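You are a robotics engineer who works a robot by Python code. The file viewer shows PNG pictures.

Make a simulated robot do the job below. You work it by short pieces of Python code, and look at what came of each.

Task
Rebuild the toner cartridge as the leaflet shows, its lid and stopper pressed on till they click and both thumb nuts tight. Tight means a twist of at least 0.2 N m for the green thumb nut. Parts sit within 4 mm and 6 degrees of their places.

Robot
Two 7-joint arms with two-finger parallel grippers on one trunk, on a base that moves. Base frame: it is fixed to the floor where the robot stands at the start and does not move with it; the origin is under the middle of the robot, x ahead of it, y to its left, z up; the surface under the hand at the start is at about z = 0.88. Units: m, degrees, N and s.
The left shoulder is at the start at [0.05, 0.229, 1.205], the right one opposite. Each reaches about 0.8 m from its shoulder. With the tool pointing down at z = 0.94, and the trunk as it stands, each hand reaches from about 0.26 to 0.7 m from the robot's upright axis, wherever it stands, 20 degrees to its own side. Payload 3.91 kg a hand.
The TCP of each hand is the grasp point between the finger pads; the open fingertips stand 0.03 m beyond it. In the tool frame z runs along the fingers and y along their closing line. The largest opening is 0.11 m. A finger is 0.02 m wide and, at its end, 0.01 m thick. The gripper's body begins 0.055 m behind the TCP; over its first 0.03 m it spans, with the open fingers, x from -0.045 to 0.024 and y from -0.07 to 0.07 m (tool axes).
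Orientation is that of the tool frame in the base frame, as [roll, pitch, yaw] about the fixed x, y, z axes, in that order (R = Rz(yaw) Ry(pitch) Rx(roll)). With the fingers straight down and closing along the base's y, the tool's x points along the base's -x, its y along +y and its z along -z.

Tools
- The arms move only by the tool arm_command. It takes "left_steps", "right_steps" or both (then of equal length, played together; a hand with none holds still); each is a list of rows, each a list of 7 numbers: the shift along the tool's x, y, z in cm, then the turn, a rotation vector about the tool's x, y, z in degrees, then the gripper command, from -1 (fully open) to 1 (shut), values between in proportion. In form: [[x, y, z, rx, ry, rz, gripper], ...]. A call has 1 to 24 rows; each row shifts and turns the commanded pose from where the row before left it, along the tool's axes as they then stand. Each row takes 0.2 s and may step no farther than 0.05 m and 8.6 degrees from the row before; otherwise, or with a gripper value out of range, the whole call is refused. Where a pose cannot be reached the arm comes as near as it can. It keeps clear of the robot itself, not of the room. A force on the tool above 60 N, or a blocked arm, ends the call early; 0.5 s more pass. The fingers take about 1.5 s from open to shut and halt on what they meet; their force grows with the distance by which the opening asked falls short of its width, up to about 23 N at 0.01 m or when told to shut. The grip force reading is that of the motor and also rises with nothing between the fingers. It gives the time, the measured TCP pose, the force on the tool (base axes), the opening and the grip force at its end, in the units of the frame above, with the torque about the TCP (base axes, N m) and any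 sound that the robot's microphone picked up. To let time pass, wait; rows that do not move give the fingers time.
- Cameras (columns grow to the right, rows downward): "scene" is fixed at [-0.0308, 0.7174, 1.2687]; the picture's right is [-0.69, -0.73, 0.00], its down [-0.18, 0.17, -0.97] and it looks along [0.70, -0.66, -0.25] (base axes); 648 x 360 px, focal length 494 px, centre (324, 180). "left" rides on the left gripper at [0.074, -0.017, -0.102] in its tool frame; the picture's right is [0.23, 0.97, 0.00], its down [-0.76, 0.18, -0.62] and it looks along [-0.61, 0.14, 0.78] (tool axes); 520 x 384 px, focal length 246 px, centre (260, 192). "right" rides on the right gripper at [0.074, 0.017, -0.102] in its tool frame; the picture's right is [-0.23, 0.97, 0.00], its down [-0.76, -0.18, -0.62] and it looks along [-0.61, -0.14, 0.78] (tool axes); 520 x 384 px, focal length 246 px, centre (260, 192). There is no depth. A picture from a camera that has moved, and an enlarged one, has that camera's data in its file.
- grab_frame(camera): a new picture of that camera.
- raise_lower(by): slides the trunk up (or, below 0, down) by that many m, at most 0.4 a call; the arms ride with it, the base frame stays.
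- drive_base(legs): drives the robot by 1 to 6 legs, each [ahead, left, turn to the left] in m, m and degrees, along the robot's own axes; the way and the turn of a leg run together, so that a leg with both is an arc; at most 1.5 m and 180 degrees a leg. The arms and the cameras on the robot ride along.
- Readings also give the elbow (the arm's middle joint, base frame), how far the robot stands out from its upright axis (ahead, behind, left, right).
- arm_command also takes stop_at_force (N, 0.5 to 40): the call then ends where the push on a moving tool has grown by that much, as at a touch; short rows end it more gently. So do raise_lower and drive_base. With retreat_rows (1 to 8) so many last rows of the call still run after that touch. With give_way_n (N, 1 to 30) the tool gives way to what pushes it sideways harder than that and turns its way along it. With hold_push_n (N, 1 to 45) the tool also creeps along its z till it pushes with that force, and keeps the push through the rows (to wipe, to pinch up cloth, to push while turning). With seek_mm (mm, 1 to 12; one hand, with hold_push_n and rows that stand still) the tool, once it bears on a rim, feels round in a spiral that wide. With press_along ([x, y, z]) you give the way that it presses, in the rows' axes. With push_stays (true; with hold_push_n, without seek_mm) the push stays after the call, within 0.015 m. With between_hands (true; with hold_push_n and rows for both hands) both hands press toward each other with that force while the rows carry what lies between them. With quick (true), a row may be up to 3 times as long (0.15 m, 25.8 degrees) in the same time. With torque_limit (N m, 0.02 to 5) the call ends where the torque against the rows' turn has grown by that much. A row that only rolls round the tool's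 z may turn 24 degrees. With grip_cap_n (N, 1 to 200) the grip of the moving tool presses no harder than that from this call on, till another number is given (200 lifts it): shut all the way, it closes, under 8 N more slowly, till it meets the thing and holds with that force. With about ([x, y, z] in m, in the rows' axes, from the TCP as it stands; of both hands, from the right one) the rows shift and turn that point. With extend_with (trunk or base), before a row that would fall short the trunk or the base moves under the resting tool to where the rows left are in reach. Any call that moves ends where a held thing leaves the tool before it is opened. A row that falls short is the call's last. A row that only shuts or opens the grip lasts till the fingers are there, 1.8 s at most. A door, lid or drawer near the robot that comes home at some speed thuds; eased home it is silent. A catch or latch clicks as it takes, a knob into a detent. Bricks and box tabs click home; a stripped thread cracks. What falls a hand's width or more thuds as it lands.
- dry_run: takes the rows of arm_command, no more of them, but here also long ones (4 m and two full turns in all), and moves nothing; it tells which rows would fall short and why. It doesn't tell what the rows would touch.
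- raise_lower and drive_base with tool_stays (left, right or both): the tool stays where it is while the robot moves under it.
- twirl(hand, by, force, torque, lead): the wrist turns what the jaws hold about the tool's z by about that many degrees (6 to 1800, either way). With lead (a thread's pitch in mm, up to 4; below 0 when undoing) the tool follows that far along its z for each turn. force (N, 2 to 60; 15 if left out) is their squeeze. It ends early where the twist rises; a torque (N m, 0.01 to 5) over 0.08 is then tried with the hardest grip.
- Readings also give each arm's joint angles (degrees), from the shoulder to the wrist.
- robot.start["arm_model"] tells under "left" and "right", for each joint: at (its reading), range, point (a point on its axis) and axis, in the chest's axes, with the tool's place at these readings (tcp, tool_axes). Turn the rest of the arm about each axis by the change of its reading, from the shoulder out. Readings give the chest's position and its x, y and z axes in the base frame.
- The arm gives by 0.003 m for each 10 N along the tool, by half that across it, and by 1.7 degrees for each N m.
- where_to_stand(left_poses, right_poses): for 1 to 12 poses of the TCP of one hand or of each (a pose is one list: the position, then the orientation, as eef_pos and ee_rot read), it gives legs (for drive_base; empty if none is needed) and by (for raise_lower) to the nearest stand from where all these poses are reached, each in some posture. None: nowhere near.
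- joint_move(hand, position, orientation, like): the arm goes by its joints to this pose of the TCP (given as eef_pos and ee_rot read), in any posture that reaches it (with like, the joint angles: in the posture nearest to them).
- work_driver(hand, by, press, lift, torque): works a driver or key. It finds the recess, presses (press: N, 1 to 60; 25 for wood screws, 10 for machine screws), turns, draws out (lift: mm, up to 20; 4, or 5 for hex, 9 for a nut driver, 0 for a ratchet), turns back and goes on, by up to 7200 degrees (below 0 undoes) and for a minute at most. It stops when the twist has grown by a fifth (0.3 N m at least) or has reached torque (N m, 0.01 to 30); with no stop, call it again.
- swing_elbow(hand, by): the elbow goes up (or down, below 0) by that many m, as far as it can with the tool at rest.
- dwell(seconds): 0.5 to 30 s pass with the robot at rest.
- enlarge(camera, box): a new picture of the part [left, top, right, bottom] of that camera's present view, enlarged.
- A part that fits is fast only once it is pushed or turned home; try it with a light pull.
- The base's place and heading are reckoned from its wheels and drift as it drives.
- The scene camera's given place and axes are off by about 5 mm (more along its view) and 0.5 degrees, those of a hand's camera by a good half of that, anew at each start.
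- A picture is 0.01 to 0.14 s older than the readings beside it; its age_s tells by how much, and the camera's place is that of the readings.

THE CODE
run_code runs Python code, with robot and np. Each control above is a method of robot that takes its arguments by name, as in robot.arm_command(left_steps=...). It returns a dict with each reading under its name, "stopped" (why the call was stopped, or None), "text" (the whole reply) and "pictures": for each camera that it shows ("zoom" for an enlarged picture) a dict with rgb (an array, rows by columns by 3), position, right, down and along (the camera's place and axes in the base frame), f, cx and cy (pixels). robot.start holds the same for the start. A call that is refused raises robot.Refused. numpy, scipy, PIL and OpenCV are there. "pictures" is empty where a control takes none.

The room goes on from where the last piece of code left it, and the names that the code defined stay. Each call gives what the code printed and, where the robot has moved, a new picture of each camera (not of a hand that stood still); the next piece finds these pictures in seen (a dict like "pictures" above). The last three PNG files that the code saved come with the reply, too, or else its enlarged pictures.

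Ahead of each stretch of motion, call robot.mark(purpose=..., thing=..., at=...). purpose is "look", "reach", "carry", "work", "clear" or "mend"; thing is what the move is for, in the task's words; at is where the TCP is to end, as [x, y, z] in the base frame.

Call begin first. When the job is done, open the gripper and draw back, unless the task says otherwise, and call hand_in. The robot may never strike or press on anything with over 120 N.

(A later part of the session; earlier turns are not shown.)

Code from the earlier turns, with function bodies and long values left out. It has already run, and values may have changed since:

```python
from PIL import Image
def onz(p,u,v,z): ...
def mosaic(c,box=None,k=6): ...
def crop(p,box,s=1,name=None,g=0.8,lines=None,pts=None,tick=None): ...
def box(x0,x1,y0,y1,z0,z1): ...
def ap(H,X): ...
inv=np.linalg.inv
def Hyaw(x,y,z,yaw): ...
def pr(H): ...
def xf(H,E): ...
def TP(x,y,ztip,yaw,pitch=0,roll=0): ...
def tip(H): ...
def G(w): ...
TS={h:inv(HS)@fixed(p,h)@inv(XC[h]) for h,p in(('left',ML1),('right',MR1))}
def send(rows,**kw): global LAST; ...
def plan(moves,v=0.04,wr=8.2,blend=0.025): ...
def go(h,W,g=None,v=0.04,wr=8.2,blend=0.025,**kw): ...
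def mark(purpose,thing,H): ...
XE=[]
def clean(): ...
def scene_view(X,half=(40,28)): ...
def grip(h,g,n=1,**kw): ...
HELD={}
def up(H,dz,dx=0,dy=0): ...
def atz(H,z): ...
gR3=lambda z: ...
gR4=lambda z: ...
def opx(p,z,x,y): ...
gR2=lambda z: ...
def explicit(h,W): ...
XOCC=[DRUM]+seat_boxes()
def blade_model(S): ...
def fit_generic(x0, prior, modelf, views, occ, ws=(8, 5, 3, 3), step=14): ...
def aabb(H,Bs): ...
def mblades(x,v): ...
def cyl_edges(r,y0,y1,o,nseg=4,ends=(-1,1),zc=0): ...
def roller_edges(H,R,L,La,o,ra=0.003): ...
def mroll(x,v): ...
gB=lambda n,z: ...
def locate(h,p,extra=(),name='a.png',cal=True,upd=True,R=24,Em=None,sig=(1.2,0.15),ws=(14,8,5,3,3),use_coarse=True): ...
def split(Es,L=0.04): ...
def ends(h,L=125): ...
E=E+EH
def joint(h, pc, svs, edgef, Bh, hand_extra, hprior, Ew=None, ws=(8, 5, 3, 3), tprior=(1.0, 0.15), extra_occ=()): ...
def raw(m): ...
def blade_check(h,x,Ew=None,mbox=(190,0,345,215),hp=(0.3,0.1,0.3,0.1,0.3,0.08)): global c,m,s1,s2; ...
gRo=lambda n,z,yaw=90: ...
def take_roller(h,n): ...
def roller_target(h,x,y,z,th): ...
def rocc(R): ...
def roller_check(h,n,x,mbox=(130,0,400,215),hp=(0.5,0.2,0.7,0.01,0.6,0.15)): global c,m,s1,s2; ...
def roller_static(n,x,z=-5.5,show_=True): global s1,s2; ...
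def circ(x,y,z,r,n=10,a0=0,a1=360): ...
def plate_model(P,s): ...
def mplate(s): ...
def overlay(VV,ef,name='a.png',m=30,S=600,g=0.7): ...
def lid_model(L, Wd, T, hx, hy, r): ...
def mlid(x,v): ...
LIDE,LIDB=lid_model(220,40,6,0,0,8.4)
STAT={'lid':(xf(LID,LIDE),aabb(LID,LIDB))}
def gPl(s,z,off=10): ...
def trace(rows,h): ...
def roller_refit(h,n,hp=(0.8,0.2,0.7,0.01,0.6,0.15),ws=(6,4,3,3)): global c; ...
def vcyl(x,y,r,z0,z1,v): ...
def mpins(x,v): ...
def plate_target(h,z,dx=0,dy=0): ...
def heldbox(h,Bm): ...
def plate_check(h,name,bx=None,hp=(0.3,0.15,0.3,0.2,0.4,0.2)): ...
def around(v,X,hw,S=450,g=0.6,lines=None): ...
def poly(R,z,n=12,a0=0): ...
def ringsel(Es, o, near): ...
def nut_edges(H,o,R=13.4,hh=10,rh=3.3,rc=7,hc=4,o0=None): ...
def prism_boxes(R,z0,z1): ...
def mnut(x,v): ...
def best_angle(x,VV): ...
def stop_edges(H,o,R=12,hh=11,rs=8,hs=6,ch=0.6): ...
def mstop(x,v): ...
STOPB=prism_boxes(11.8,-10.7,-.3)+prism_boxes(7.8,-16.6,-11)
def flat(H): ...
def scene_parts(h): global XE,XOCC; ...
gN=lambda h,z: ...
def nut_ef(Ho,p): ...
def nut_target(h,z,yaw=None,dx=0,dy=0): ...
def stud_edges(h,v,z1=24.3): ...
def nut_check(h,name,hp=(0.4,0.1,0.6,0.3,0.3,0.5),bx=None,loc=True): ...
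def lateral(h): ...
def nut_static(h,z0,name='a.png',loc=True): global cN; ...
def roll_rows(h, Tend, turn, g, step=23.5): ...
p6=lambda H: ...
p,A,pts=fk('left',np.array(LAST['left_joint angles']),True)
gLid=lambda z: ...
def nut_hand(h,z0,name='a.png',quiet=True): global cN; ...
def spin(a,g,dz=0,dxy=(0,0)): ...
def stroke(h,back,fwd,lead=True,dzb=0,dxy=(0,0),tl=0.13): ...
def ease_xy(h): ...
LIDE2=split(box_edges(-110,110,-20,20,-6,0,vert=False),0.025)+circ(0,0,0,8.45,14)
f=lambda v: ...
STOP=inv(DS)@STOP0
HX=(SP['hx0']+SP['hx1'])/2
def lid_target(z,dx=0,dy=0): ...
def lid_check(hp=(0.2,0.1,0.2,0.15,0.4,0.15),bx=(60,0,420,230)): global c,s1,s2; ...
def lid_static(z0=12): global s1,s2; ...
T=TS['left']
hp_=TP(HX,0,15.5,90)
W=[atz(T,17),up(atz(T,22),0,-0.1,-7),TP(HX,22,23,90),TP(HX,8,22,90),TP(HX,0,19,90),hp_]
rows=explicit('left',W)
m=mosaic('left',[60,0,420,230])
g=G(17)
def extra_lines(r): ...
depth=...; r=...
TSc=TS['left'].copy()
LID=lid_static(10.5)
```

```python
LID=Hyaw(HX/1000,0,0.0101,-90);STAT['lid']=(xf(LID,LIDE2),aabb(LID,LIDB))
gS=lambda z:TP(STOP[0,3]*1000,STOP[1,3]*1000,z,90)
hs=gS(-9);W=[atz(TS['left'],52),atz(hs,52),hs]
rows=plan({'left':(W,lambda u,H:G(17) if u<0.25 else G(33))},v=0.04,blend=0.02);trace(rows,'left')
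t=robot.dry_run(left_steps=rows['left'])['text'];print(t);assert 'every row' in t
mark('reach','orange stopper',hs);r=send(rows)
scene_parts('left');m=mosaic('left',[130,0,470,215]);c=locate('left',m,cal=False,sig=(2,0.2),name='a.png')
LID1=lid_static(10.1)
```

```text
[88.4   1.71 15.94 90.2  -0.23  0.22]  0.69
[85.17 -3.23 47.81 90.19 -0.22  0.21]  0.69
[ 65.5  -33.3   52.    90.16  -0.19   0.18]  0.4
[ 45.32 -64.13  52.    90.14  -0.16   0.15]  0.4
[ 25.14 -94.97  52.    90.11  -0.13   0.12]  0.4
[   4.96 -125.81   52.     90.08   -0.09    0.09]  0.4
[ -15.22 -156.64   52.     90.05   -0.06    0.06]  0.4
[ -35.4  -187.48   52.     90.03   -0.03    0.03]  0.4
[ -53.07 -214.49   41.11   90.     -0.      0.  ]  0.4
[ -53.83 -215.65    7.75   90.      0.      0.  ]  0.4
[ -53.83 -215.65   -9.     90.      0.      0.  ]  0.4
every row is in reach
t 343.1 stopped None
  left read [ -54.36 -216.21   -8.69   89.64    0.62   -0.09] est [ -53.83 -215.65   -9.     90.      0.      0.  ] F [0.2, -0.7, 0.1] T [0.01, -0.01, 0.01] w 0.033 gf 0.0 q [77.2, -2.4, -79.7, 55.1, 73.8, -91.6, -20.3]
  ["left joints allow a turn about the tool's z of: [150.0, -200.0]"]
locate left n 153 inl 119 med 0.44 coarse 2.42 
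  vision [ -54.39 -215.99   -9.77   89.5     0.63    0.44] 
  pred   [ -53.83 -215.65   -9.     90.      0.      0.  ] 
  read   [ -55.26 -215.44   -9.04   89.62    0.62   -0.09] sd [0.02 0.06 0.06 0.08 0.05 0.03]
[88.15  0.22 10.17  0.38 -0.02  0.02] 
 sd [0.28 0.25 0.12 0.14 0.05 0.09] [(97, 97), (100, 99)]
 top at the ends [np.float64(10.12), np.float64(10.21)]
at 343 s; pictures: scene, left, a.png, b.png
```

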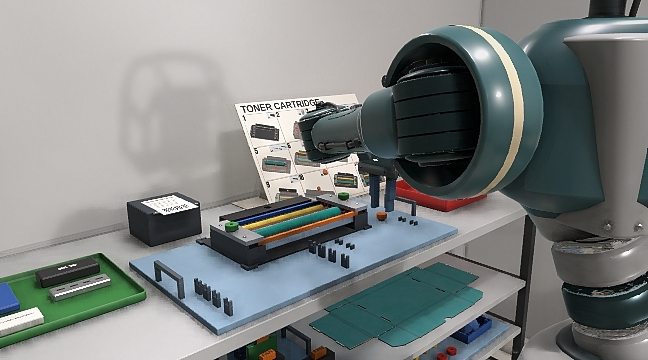

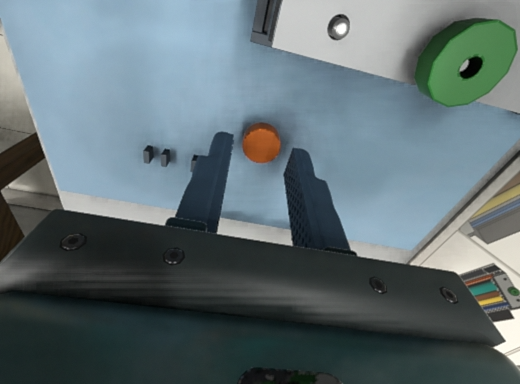

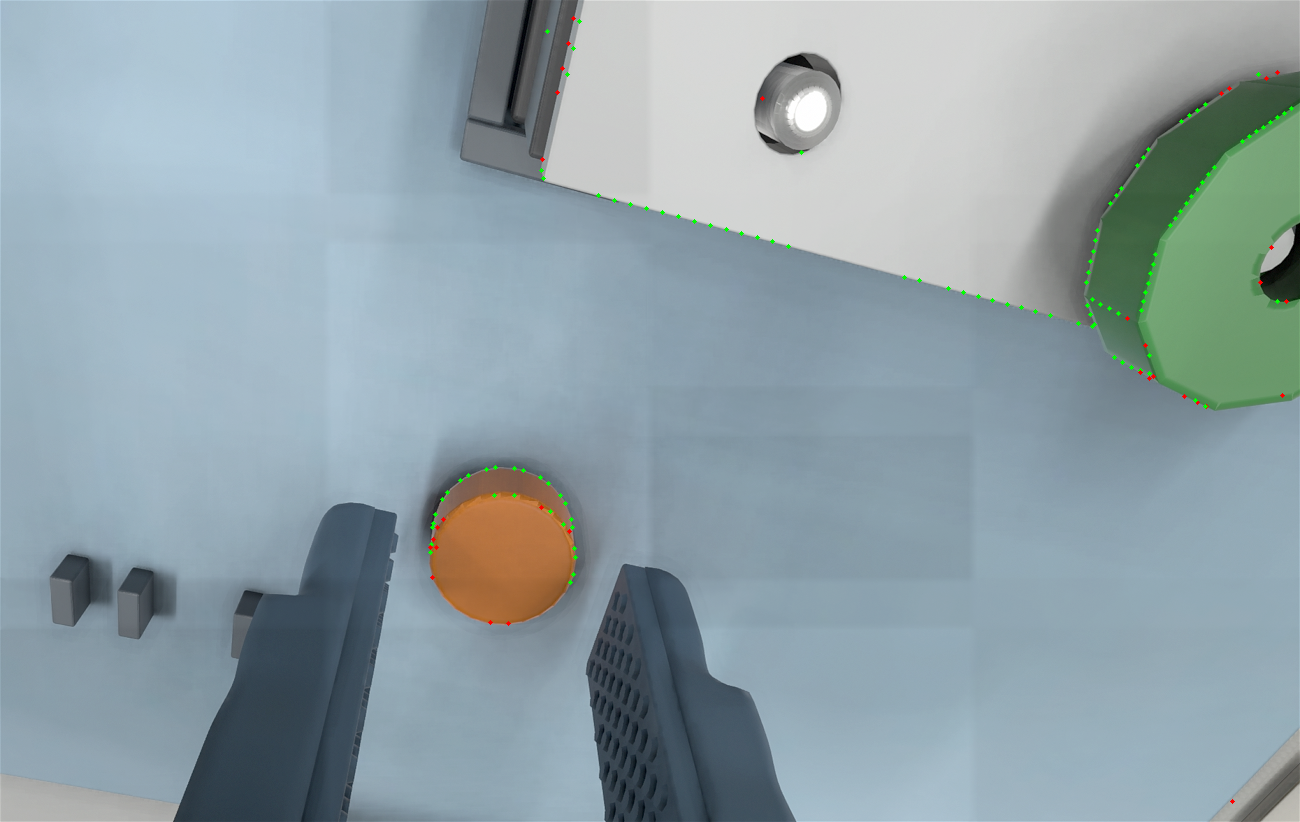

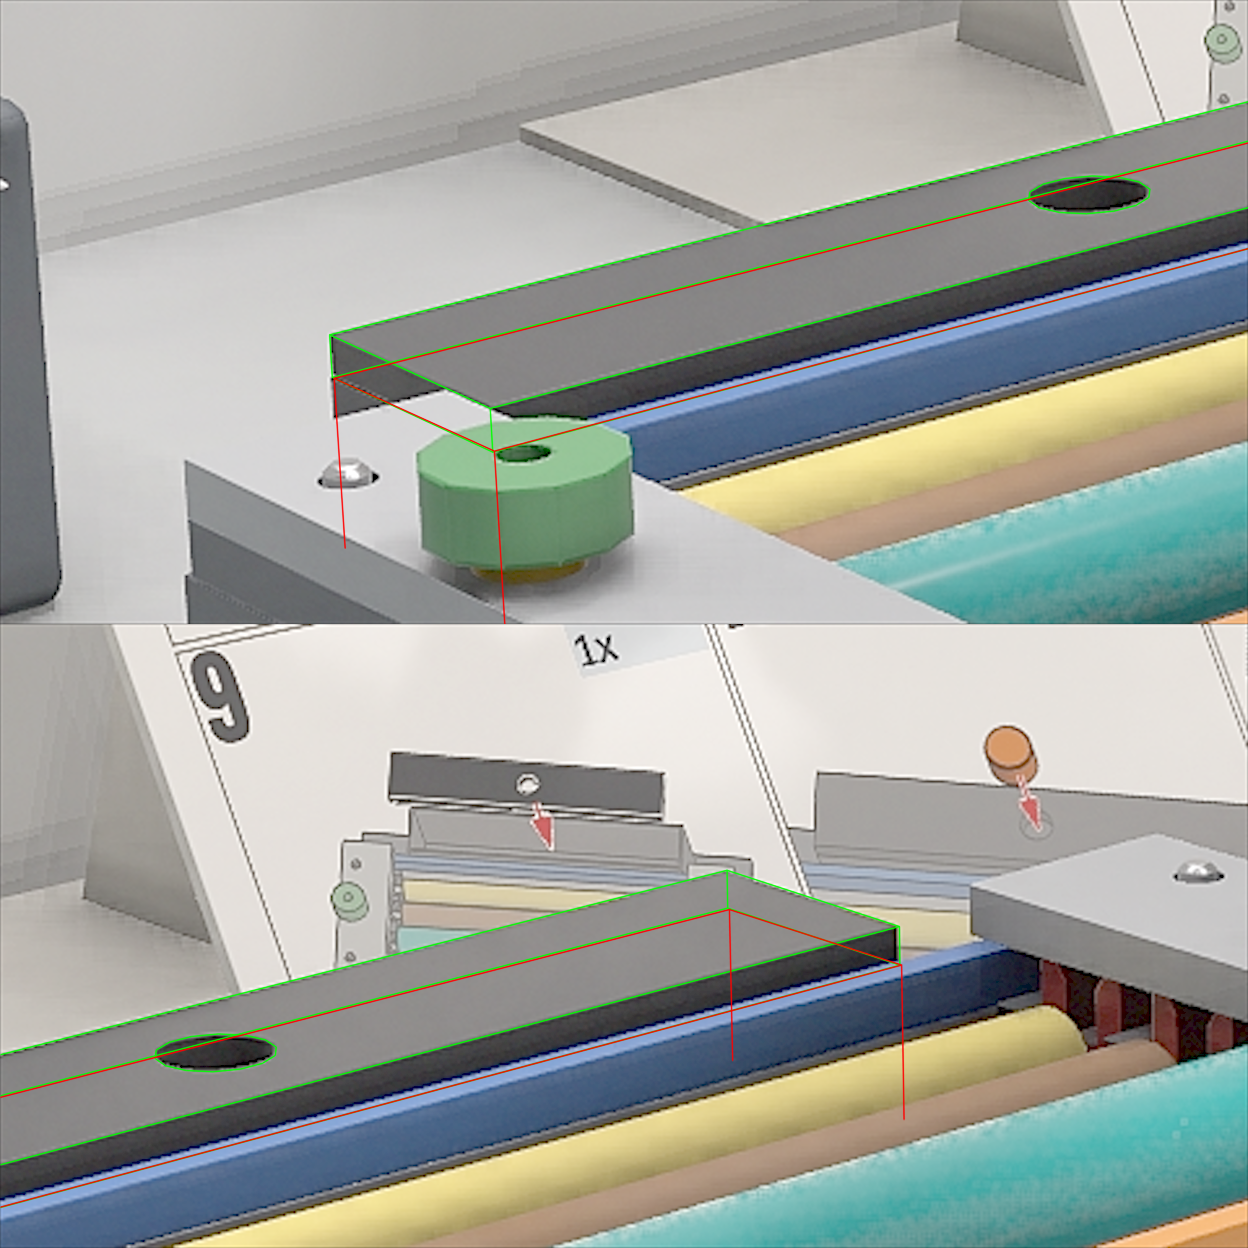

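```python
k=c['rgb'].shape[1]/1300
for uv in((240,592),(262,594),(236,656)): print((onz(c,np.array(uv)*k,-0.036)*1000).round(1),(onz(c,np.array(uv)*k,-0.022)*1000).round(1))
pts=np.array([onz(c,np.array(uv)*k,z)*1000 for uv in((240,592),(262,594)) for z in(-0.036,)])
assert pts[:,1].max()<-229 or pts[:,0].max()<-84
g=gS(-26.8);mark('reach','orange stopper',g)
r=go('left',[atz(g,-15),g],G(31),v=0.005,blend=0.003,stop_at_force=4.5)
scene_parts('left');m=mosaic('left',[130,0,470,215]);c=locate('left',m,cal=False,sig=(2,0.2),name='a.png')
print('stopper in tool',pr(inv(TS['left'])@STOP))
```

```text
Traceback (most recent call last):
  File "code167", line 3, in <module>
    for uv in((240,592),(262,594),(236,656)): print((onz(c,np.array(uv)*k,-0.036)*1000).round(1),(onz(c,np.array(uv)*k,-0.022)*1000).round(1))
                                                     ~~~^^^^^^^^^^^^^^^^^^^^^^^^^
TypeError: onz() missing 1 required positional argument: 'z'
at 343 s; pictures: none, as the robot has not moved
```

```python
for uv in((240,592),(262,594),(236,656)): print((onz(c,uv[0]*k,uv[1]*k,-0.036)*1000).round(1),(onz(c,uv[0]*k,uv[1]*k,-0.022)*1000).round(1))
```

```text
[ -98.4 -241.6  -36. ] [ -95.7 -232.6  -22. ]
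[ -94.3 -241.1  -36. ] [ -92.  -232.2  -22. ]
[ -98.4 -256.4  -36. ] [ -95.7 -246.1  -22. ]
at 343 s; pictures: none, as the robot has not moved
```

```python
g=gS(-26.8);mark('reach','orange stopper',g)
r=go('left',[atz(g,-15),g],G(31),v=0.005,blend=0.003,stop_at_force=4.5)
scene_parts('left');m=mosaic('left',[130,0,470,215]);c=locate('left',m,cal=False,sig=(2,0.2),name='a.png')
sv=scene_view([-54,-215.6,-25],half=(25,18))
Image.fromarray(around(sv,[-54,-215.6,-22],32,S=700,lines=stop_edges(STOP,sv['position']))).save('b.png')
print('stopper in tool',pr(inv(TS['left'])@STOP));clean()
```

```text
t 344.5 stopped None
  left read [ -54.81 -215.82  -26.09   90.14    0.12   -0.49] est [ -53.83 -215.65  -26.8    90.      0.      0.  ] F [-0.5, -1.0, 0.4] T [-0.02, 0.01, 0.01] w 0.0312 gf 0.0 q [75.7, -3.0, -80.5, 54.1, 72.4, -90.2, -20.1]
  ["left joints allow a turn about the tool's z of: [150.0, -200.0]"]
locate left n 136 inl 115 med 0.81 coarse 2.61 
  vision [ -54.55 -216.17  -27.06   89.99    0.34   -0.  ] 
  pred   [ -53.83 -215.65  -26.8    90.      0.      0.  ] 
  read   [ -54.76 -214.79  -27.2    90.12    0.19   -0.45] sd [0.02 0.04 0.06 0.08 0.05 0.03]
stopper in tool [  0.53   0.68  22.03 180.     0.34  90.03]
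at 345 s; pictures: scene, left, a.png, b.png
```

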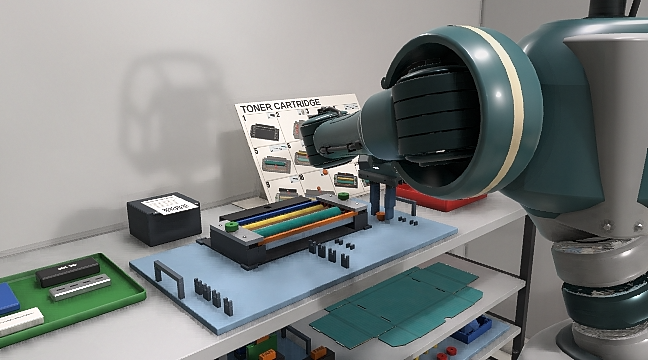

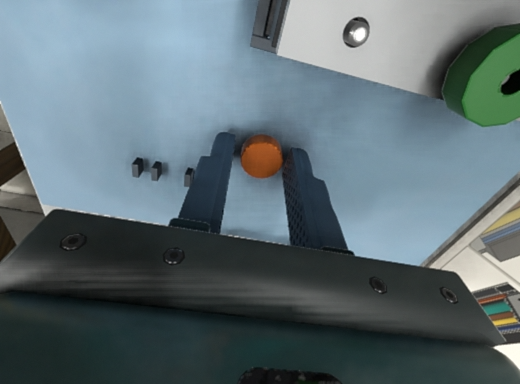

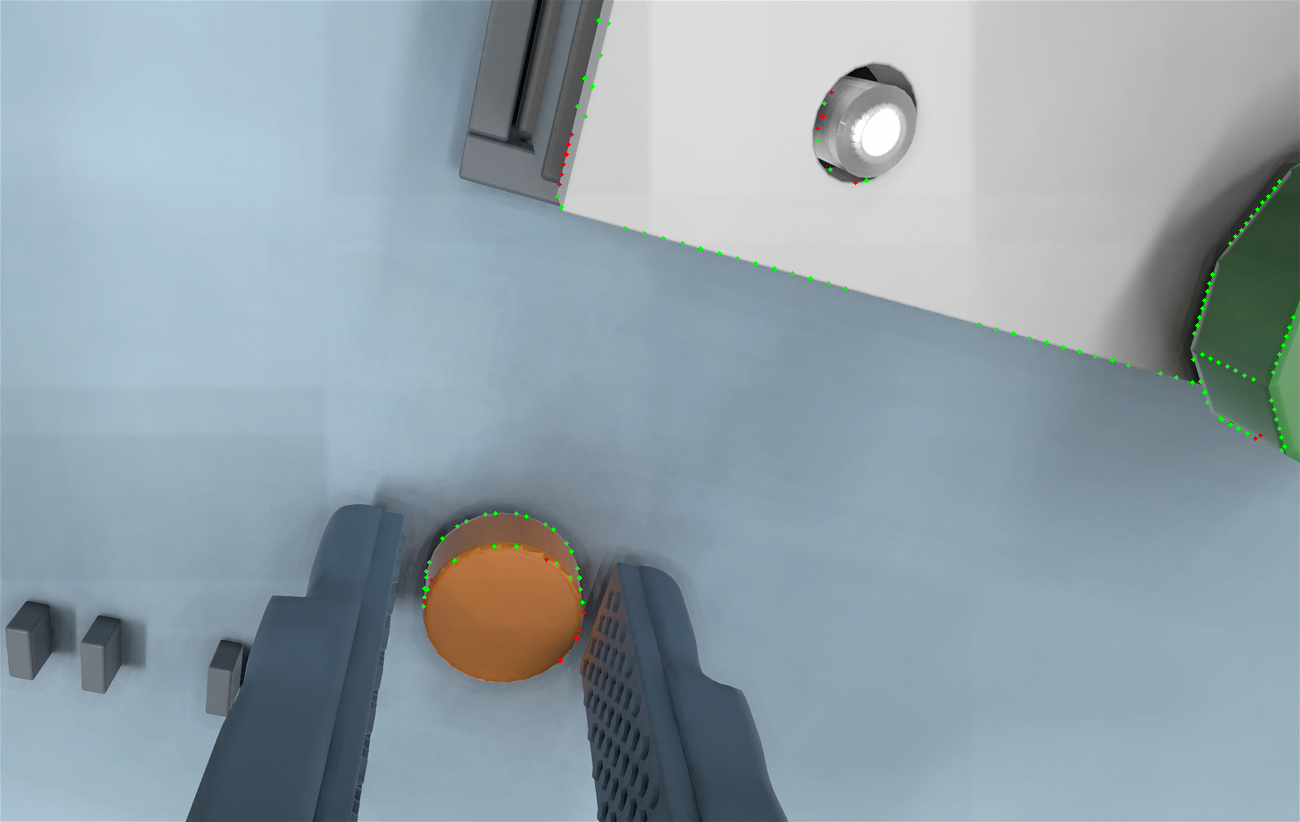

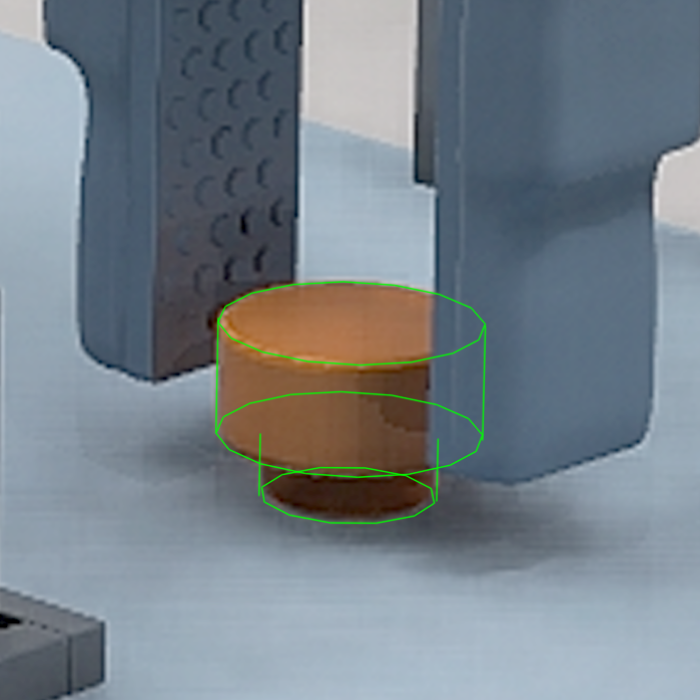

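```python
r=grip('left',1.0);assert r['left_grip_width']>0.02
Hb=inv(TS['left'])@STOP;Hb[1,3]=0;HELD['left']=Hb;STOP=None
def stop_target(z,dx=0,dy=0):
    T=TP(0,0,0,90);T[:3,3]+=np.array([HX+dx,dy,z])/1000-(T@HELD['left'])[:3,3];return T
hv=stop_target(30.5)
rows=plan({'left':([atz(TS['left'],56),atz(hv,56),hv],1.0)},v=0.04,blend=0.02);trace(rows,'left')
t=robot.dry_run(left_steps=rows['left'])['text'];print(t);assert 'every row' in t
mark('carry','orange stopper',hv);r=send(rows)
stop_ef=lambda Ho,p:stop_edges(Ho,p['position'],12,11,8,6)
def stop_check(hp=(0.5,0.1,0.5,0.4,0.3,0.01),bx=(90,0,400,215)):
    global c,sv
    scene_parts('left');m=mosaic('left',list(bx));Ew=split(E,0.04)+XE;z=HELD['left'][2,3]*1000
    ex=[box(-13,13,-13,13,z-1,z+12),box(-9,9,-9,9,z,z+18)]
    locate('left',m,extra=ex,cal=False,Em=Ew,name=None)
    sv=scene_view([HX,0,20],half=(25,18))
    c=joint('left',raw(m),[sv],stop_ef,STOPB,ex,hp,Ew=Ew,ws=(8,5,3,3),extra_occ=XOCC)
    Ho=TS['left']@HELD['left'];print(' stem bottom',(ap(Ho,np.array([0,0,-0.017]))*1000).round(2),'in tool',pr(HELD['left']))
    vis=lambda L:[e for e in L if (e[0]-c['position'])@c['along']>0.03 and (e[1]-c['position'])@c['along']>0.03]
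    a=crop(c,[0,0,c['rgb'].shape[1],c['rgb'].shape[0]],0.5,lines=vis(stop_ef(Ho,c)+[(*e,(255,0,0)) for e in STAT['lid'][0]]),g=0.6)
    b=around(sv,[HX,0,20],25,S=a.shape[0],lines=stop_ef(Ho,sv)+[(*e,(255,0,255)) for e in STAT['lid'][0]],g=0.5)
    Image.fromarray(np.hstack([a,b])).save('a.png');clean()
stop_check()
```

```text
t 345.1 stopped None
  left read [ -54.81 -215.92  -26.09   90.14    0.12   -0.49] est [ -54.55 -216.17  -27.06   89.99    0.34   -0.  ] F [0.0, -0.2, -0.1] T [0.03, 0.0, 0.03] w 0.0227 gf 23.0 q [75.7, -3.0, -80.5, 54.1, 72.4, -90.2, -20.1]
  ["left joints allow a turn about the tool's z of: [150.0, -200.0]"]
[ -54.55 -216.17  -10.2    89.99    0.34   -0.  ] [ -54.5 -215.6   -2.2] 1.0
[ -54.55 -216.17   23.53   89.99    0.34   -0.  ] [ -54.5 -215.6   31.5] 1.0
[ -47.78 -205.93   55.04   89.99    0.32   -0.  ] [ -47.7 -205.4   63. ] 1.0
[ -27.35 -175.04   56.     89.99    0.27   -0.  ] [ -27.3 -174.5   64. ] 1.0
[  -6.87 -144.08   56.     89.99    0.22   -0.  ] [  -6.8 -143.6   64. ] 1.0
[  13.61 -113.12   56.     89.99    0.17   -0.  ] [  13.6 -112.6   64. ] 1.0
[ 34.08 -82.17  56.    90.     0.13  -0.  ] [ 34.1 -81.6  64. ] 1.0
[ 54.56 -51.21  56.    90.     0.08  -0.  ] [ 54.6 -50.7  64. ] 1.0
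[ 75.04 -20.25  56.    90.     0.03  -0.  ] [ 75.  -19.7  64. ] 1.0
[88.08 -0.53 39.4  90.    0.    0.  ] [88.1 -0.  47.4] 1.0
[88.08 -0.53 22.53 90.    0.    0.  ] [88.1 -0.  30.5] 1.0
every row is in reach
t 347.8 stopped None
  left read [85.16  1.67 29.21 90.14 -0.38 -0.39] est [88.08 -0.53 22.53 90.    0.    0.  ] F [0.1, 0.0, -0.2] T [-0.01, 0.05, -0.02] w 0.0227 gf 22.8 q [81.4, 21.4, -75.5, 51.3, 76.0, -93.6, -47.7]
  ["left joints allow a turn about the tool's z of: [120.0, -220.0]"]
locate left n 264 inl 199 med 0.44 coarse 2.44 
  vision [85.9   1.31 27.09 90.14 -0.39 -0.29] 
  pred   [88.08 -0.53 22.53 90.    0.    0.  ] 
  read   [85.1   1.4  27.76 90.16 -0.4  -0.39] sd [1.2  0.06 0.09 0.05 0.07 0.02]
joint tool [85.89  1.4  27.12 90.14 -0.42 -0.3 ] read [85.1   1.4  27.76 90.16 -0.4  -0.39] 
 held dv [ 0.21 -0.07  0.04 -0.   -0.09 -0.  ] in shell [85.75  2.09 35.05  0.21 -0.76  0.11] inl [(282, 201), (54, 48), (35, 29)]
 stem bottom [85.98  2.16 18.05] in tool [  0.73  -0.07  22.07 179.91   0.34  90.03]
at 348 s; pictures: scene, left, a.png
```

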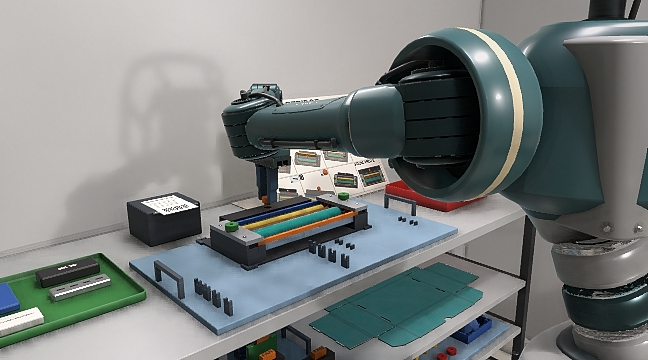

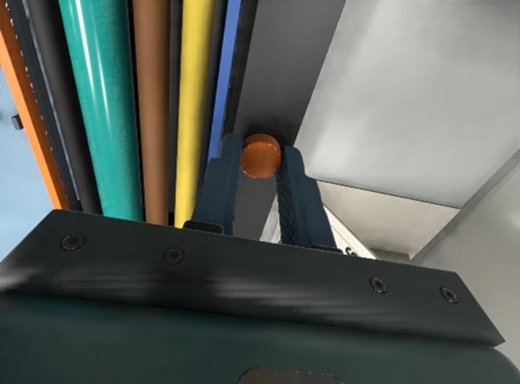

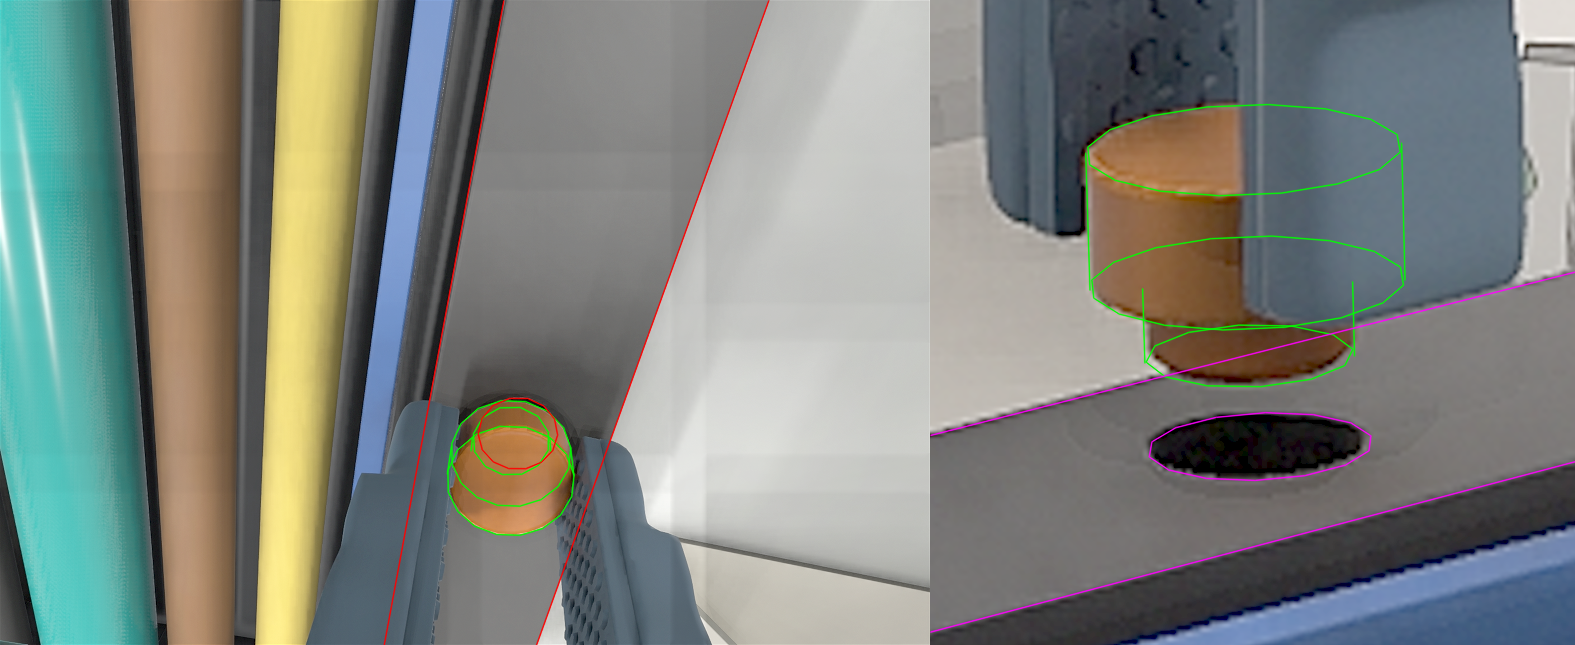

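```python
def stop_target(z,dx=0,dy=0): return Hyaw((HX+dx)/1000,dy/1000,z/1000,0)@inv(HELD['left'])
hv=stop_target(31.3,dx=-0.2,dy=0.3);print(tip(hv));mark('carry','orange stopper',hv)
r=go('left',[hv],1.0,v=0.002,stop_at_force=4)
stop_check(hp=(0.2,0.1,0.2,0.4,0.3,0.01))
```

```text
[87.91 -0.42 23.37 90.03  0.34 -0.09]
t 348.8 stopped None
  left read [86.73 -0.3  24.01 90.14  0.32 -0.39] est [87.91 -0.42 23.37 90.03  0.34 -0.09] F [0.7, 0.6, 1.0] T [-0.01, 0.0, 0.03] w 0.0227 gf 22.5 q [81.2, 20.1, -75.5, 48.5, 76.1, -93.4, -49.1]
  ["left joints allow a turn about the tool's z of: [120.0, -220.0]"]
locate left n 238 inl 195 med 0.41 coarse 2.31 
  vision [87.61 -0.48 22.88 90.17 -0.03 -0.36] 
  pred   [87.91 -0.42 23.37 90.03  0.34 -0.09] 
  read   [87.   -0.4  22.18 90.1   0.34 -0.4 ] sd [1.2  0.07 0.09 0.07 0.06 0.02]
joint tool [87.66 -0.41 22.76 90.16  0.07 -0.36] read [87.   -0.4  22.18 90.1   0.34 -0.4 ] 
 held dv [-0.08  0.    0.18 -0.   -0.1   0.  ] in shell [87.59  0.19 30.51  0.17 -0.28  0.14] inl [(244, 200), (54, 47), (37, 32)]
 stem bottom [87.68  0.24 13.51] in tool [  0.65  -0.07  22.26 179.81   0.34  90.03]
at 349 s; pictures: scene, left, a.png
```

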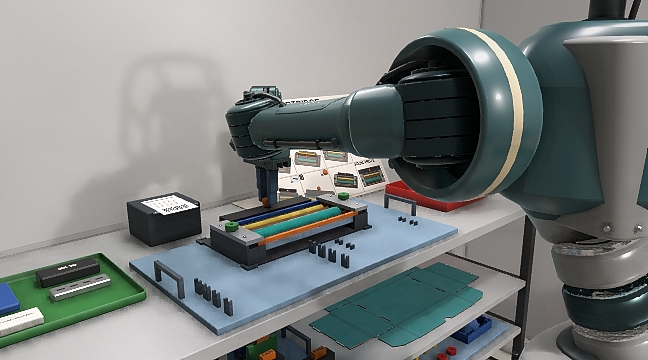

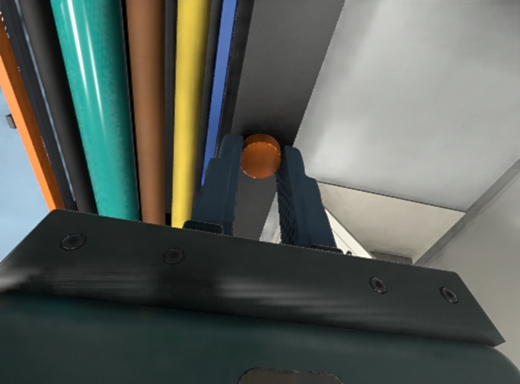

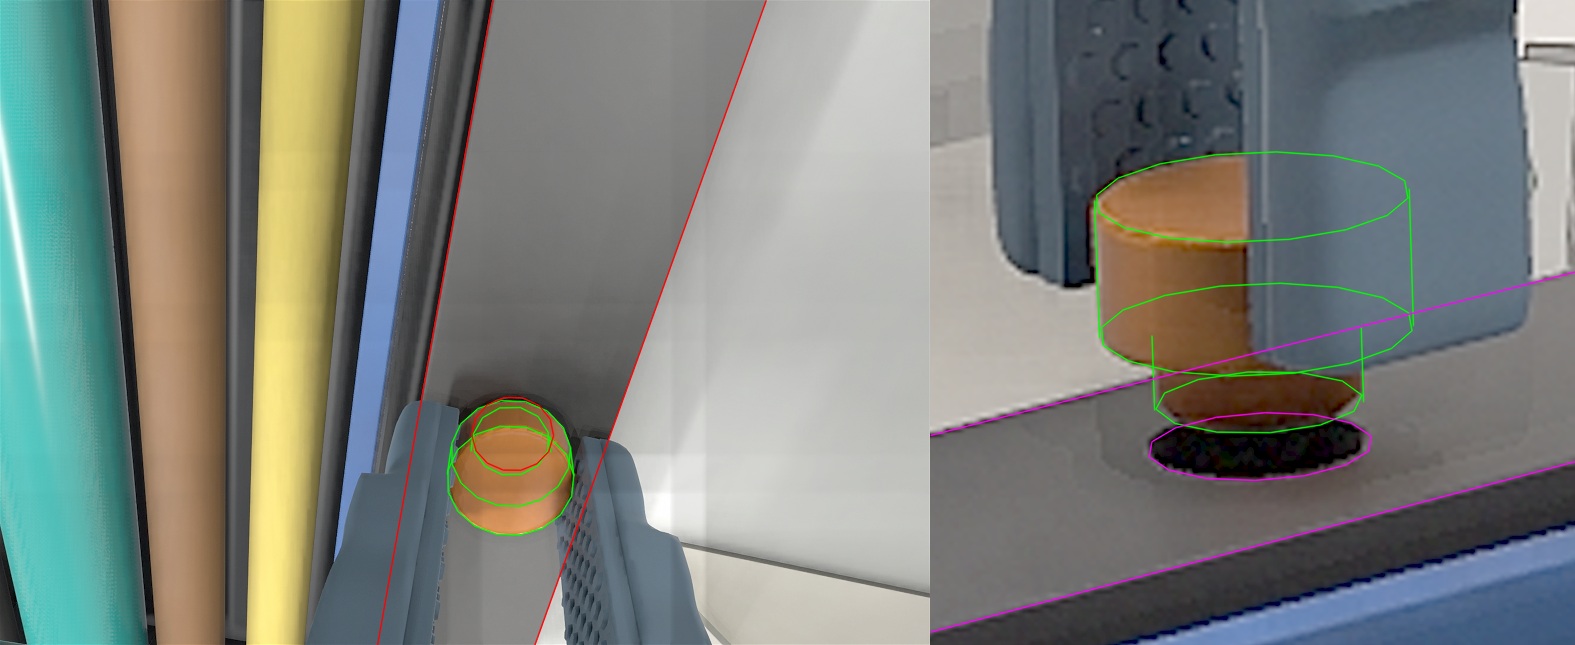

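```python
W=[stop_target(28.5,dx=-0.1,dy=0.15),stop_target(21.3,dx=-0.1,dy=0.15)];mark('carry','orange stopper',W[-1])
r=go('left',W,1.0,v=0.0015,blend=0.0005,stop_at_force=8)
TSc=TS['left'].copy();stop_check(hp=(0.2,0.1,0.3,0.6,0.6,0.01))
```

```text
t 350.6 stopped None
  left read [88.03 -0.32 15.81 90.14  0.52 -0.29] est [88.01 -0.47 13.56 90.03  0.34 -0.19] F [-2.3, 2.9, 2.3] T [0.04, -0.01, 0.0] w 0.0227 gf 22.5 q [80.5, 19.5, -75.4, 47.0, 76.0, -92.7, -49.9]
  ["left joints allow a turn about the tool's z of: [120.0, -220.0]", 'heard: snap']
locate left n 217 inl 172 med 0.39 coarse 2.03 
  vision [88.36 -0.29 14.54 90.2   0.36 -0.12] 
  pred   [88.01 -0.47 13.56 90.03  0.34 -0.19] 
  read   [88.42 -0.18 13.55 90.15  0.62 -0.22] sd [1.2  0.06 0.09 0.06 0.07 0.02]
joint tool [88.36 -0.19 14.52 90.19  0.36 -0.12] read [88.42 -0.18 13.55 90.15  0.62 -0.22] 
 held dv [-0.06  0.03  0.16  0.02 -0.34  0.  ] in shell [88.37  0.38 22.1  -0.41  0.03  0.17] inl [(224, 184), (59, 51), (25, 22)]
 stem bottom [88.36  0.26  5.1 ] in tool [  0.59  -0.04  22.42 179.47   0.33  90.02]
at 351 s; pictures: scene, left, a.png
```

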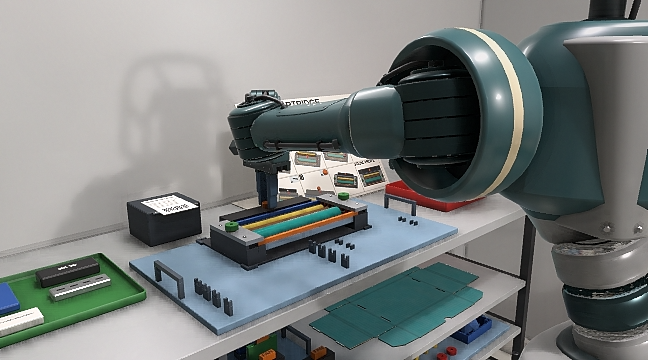

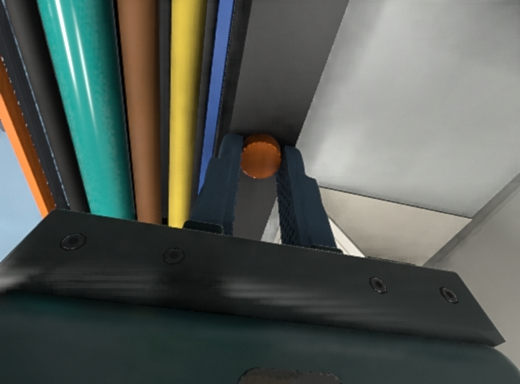

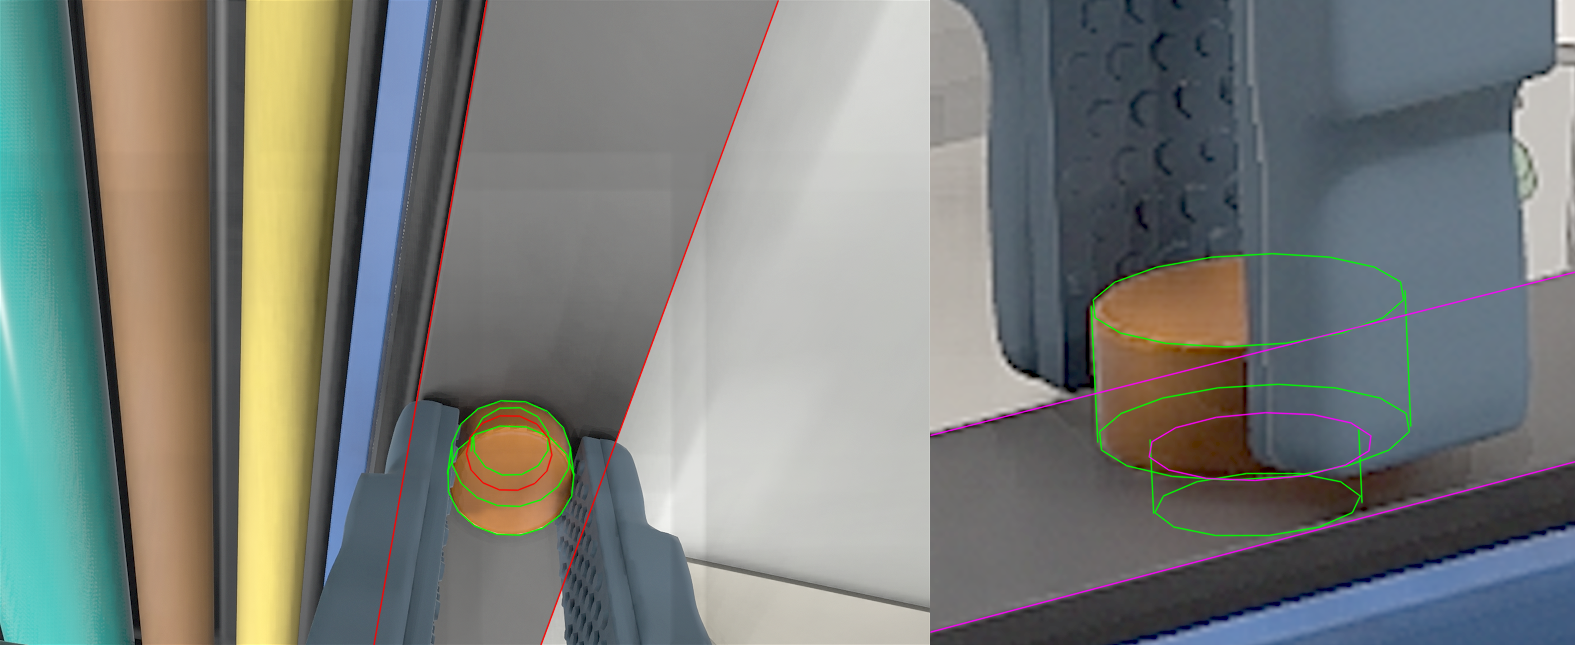

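```python
mark('work','orange stopper',atz(TS['left'],13.5))
d=ease_xy('left')
r=send({'left':[[float(d[0]),float(d[1]),0.12,0,0,0,1.0]]+[[0,0,0.12,0,0,0,1.0]]*3+[[0,0,0,0,0,0,1.0]]*2})
print(r.get('left_mean force'))
TSc=TS['left'].copy();stop_check(hp=(0.2,0.1,0.5,0.6,0.6,0.01))
```

```text
t 351.9 stopped None
  left read [87.68 -0.28 15.3  90.04  0.22 -0.19] est [88.02  0.19  9.73 90.19  0.36 -0.12] F [0.4, 2.8, 8.7] T [0.1, -0.09, -0.02] w 0.0227 gf 23.0 q [80.3, 19.9, -75.3, 47.9, 75.6, -92.4, -49.5]
  ["left joints allow a turn about the tool's z of: [120.0, -220.0]"]
[0.66, 2.16, 9.49]
locate left n 209 inl 161 med 0.4 coarse 2.04 
  vision [88.07 -0.09 13.94 90.18 -0.07 -0.17] 
  pred   [88.02  0.19  9.73 90.19  0.36 -0.12] 
  read   [87.9  -0.03 13.56 90.07  0.23 -0.17] sd [1.2  0.06 0.09 0.07 0.07 0.02]
joint tool [88.08 -0.11 13.93 90.18 -0.05 -0.18] read [87.9  -0.03 13.56 90.07  0.23 -0.17] 
 held dv [-0.04  0.03  0.04 -0.07 -0.03 -0.  ] in shell [88.06  0.42 21.47 -0.38 -0.45  0.16] inl [(207, 158), (56, 50), (25, 24)]
 stem bottom [88.19  0.3   4.47] in tool [  0.55  -0.01  22.47 179.44   0.4   90.02]
at 352 s; pictures: scene, a.png
```

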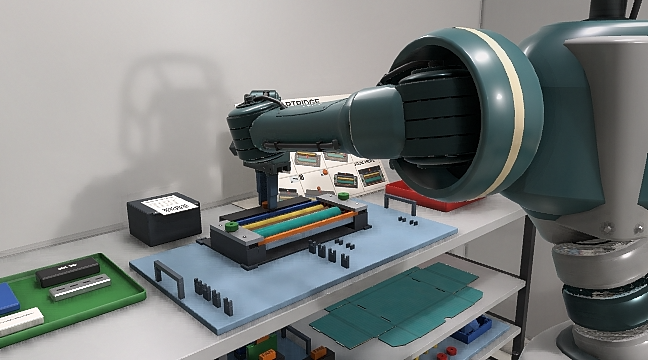

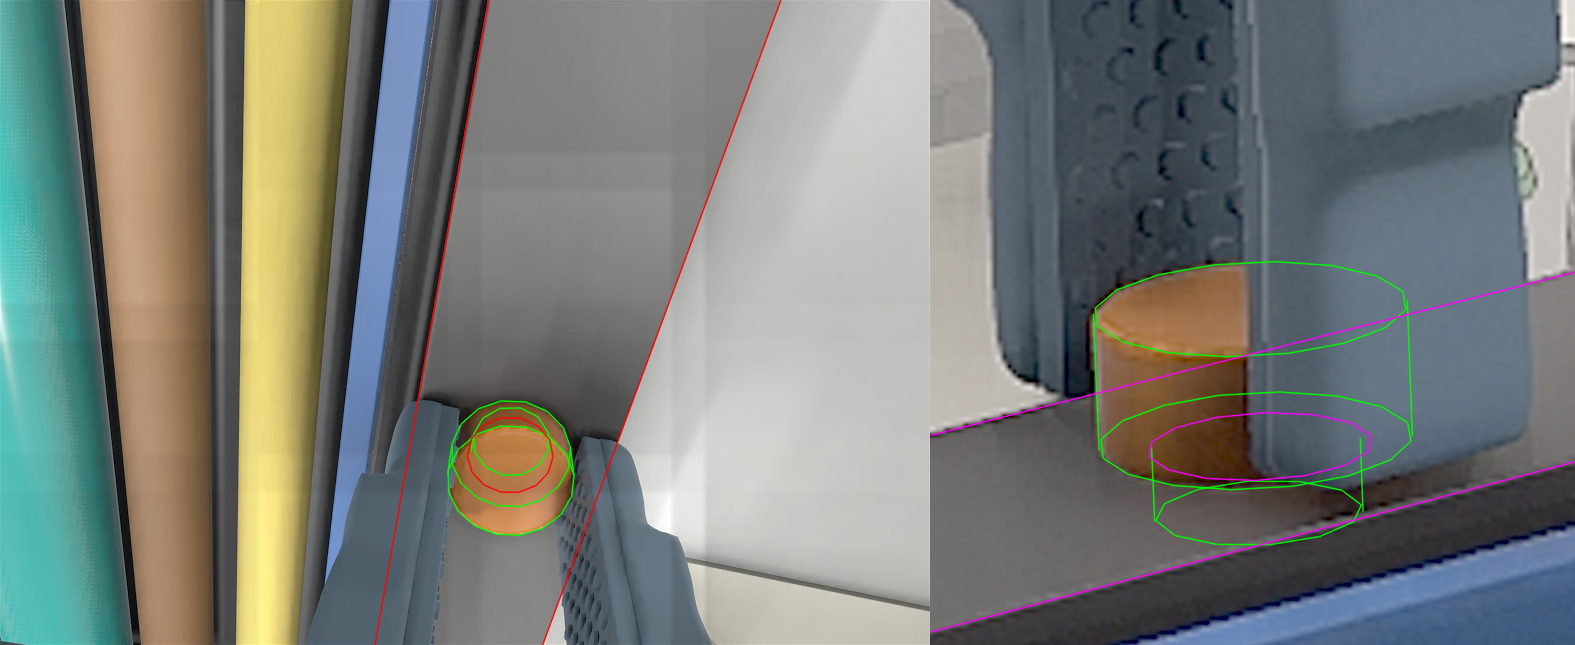

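```python
TS['left']=TSc;up_=0
for dz in(4.5,1.2,1.2,1.0,1.0):
    n=3 if dz>2 else 1
    r=send({'left':[[0,0,-dz/10/n,0,0,0,1.0]]*n+[[0,0,0,0,0,0,1.0]]*3});up_+=dz
    print(up_,r.get('left_mean force'))
    if r['left_mean force'][2]<-1.8 or extra_lines(r):break
TSc=TS['left'].copy();stop_check(hp=(0.2,0.1,0.5,0.6,0.6,0.01))
```

```text
t 353.2 stopped None
  left read [87.73 -0.38 15.3  90.04  0.52 -0.19] est [88.05  0.18 14.23 90.19  0.36 -0.12] F [-3.3, 1.1, 2.6] T [0.11, -0.04, -0.04] w 0.0227 gf 22.9 q [80.4, 19.6, -75.3, 47.3, 75.7, -92.7, -49.8]
  ["left joints allow a turn about the tool's z of: [120.0, -220.0]"]
4.5 [-2.83, 1.95, 2.53]
t 354.1 stopped None
  left read [87.73 -0.43 15.3  90.04  0.32 -0.09] est [88.06  0.18 15.43 90.19  0.36 -0.12] F [1.4, 3.1, 0.5] T [0.11, -0.17, -0.06] w 0.0227 gf 22.8 q [80.3, 19.9, -75.3, 48.0, 75.6, -92.6, -49.5]
  ["left joints allow a turn about the tool's z of: [120.0, -220.0]"]
5.7 [1.22, 1.4, 0.37]
t 355.0 stopped None
  left read [87.83 -0.33 15.41 90.04  0.52 -0.29] est [88.07  0.17 16.63 90.19  0.36 -0.12] F [-2.6, 2.5, -3.8] T [0.1, -0.06, -0.02] w 0.0227 gf 22.2 q [80.4, 19.7, -75.2, 47.5, 75.8, -92.7, -49.7]
  ["left joints allow a turn about the tool's z of: [120.0, -220.0]"]
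6.9 [-2.27, 1.58, -3.11]
locate left n 214 inl 173 med 0.35 coarse 1.95 
  vision [88.07 -0.75 13.96 90.17  0.28 -0.21] 
  pred   [88.07  0.17 16.63 90.19  0.36 -0.12] 
  read   [88.25 -0.68 14.06 90.07  0.55 -0.22] sd [1.2  0.06 0.09 0.07 0.07 0.02]
joint tool [88.08 -0.39 13.96 90.17  0.29 -0.22] read [88.25 -0.68 14.06 90.07  0.55 -0.22] 
 held dv [ 0.06  0.02  0.    0.02 -0.2   0.  ] in shell [88.12  0.19 21.49 -0.54 -0.09  0.15] inl [(201, 167), (59, 52), (23, 22)]
 stem bottom [88.15  0.03  4.49] in tool [  0.61   0.01  22.47 179.24   0.38  90.02]
at 355 s; pictures: scene, a.png
```

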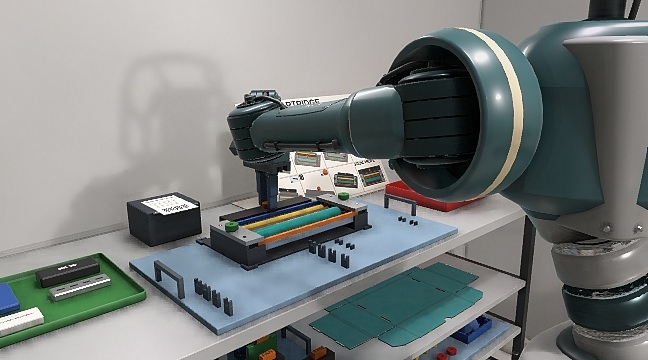

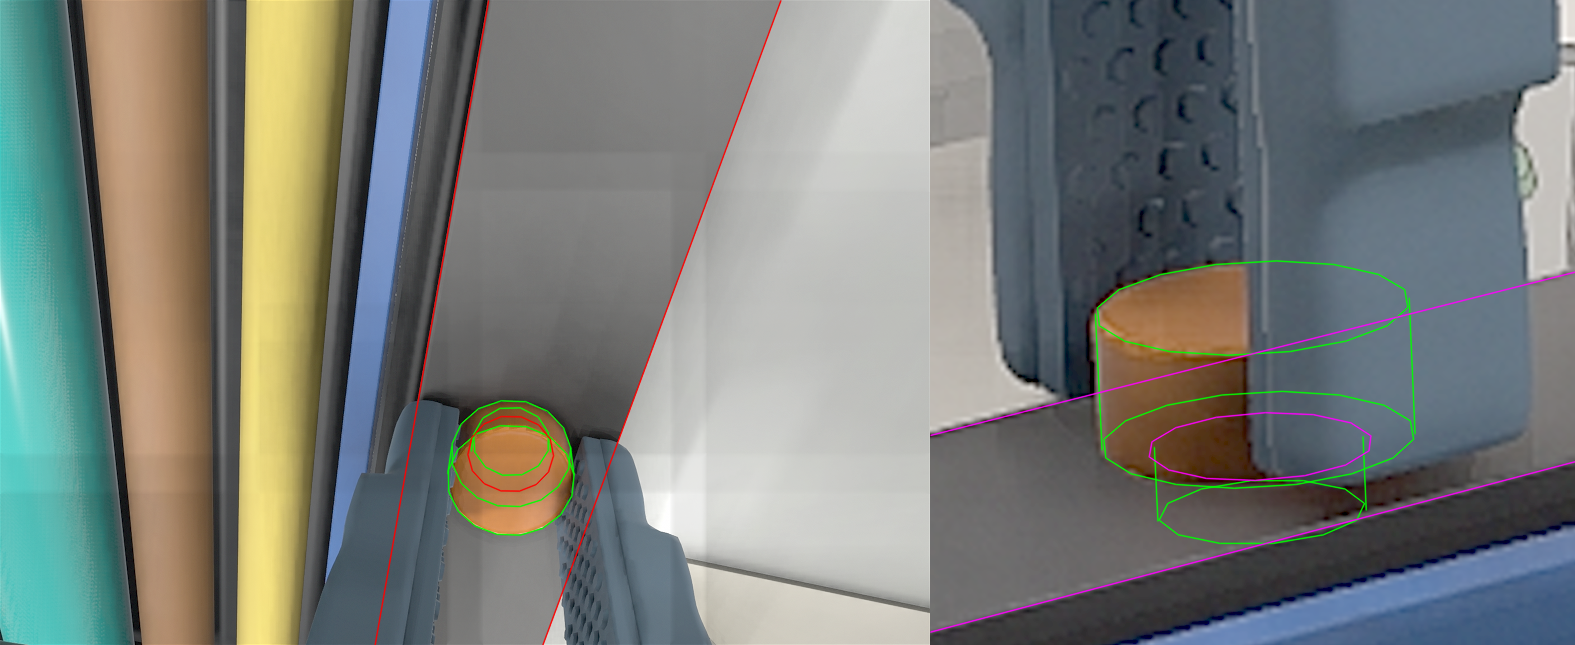

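```python
TS['left']=TSc;Te=TP(-130,110,140,160);mark('clear','orange stopper',Te)
r=send({'left':[[0,0,0.15,0,0,0,1.0],[0,0,0,0,0,0,G(36)]]});HELD['left']=None
rows=plan({'left':([atz(TS['left'],70),Te],lambda u,H:G(36) if u<0.2 else G(70))},v=0.04,wr=8.3,blend=0.02)
t=robot.dry_run(left_steps=rows['left'])['text'];print(t);assert 'every row' in t
r=send(rows)
STOP=Hyaw(HX/1000,0,0.0212,0);scene_parts('left')
m=mosaic('left',[20,40,430,250]);c=locate('left',m,cal=False,sig=(2,0.2),name=None)
crop(c,[0,0,c['rgb'].shape[1],c['rgb'].shape[0]],0.62,'a.png',g=0.65)
ms=mosaic('scene',[185,175,400,285]);crop(ms,[0,0,ms['rgb'].shape[1],ms['rgb'].shape[0]],1.25,'b.png',g=0.6);clean()
```

```text
t 355.7 stopped None
  left read [89.02 -0.81 13.51 89.94  0.92  0.11] est [88.06  0.18 15.13 90.19  0.36 -0.12] F [-0.3, 0.1, 0.3] T [-0.05, 0.01, 0.02] w 0.036 gf 0.1 q [80.4, 19.3, -75.0, 46.5, 76.0, -92.7, -50.4]
  ["left joints allow a turn about the tool's z of: [120.0, -220.0]"]
every row is in reach
t 358.5 stopped None
  left read [-129.96  109.84  140.96  160.04    0.02   -0.12] est [-130.  110.  140.  160.    0.    0.] F [-1.0, 1.0, 0.1] T [-0.01, -0.02, 0.0] w 0.0698 gf 0.0 q [87.2, 61.0, -70.3, 119.0, 97.4, -105.7, 52.6]
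  ["left joints allow a turn about the tool's z of: [220.0, -120.0]"]
locate left n 824 inl 629 med 0.76 coarse 2.29 
  vision [-129.85  109.3   140.16  160.36   -0.12    0.  ] 
  pred   [-130.  110.  140.  160.    0.    0.] 
  read   [-129.71  109.88  139.43  160.07    0.06   -0.04] sd [0.12 0.1  0.07 0.02 0.04 0.01]
at 358 s; pictures: scene, left, a.png, b.png
```

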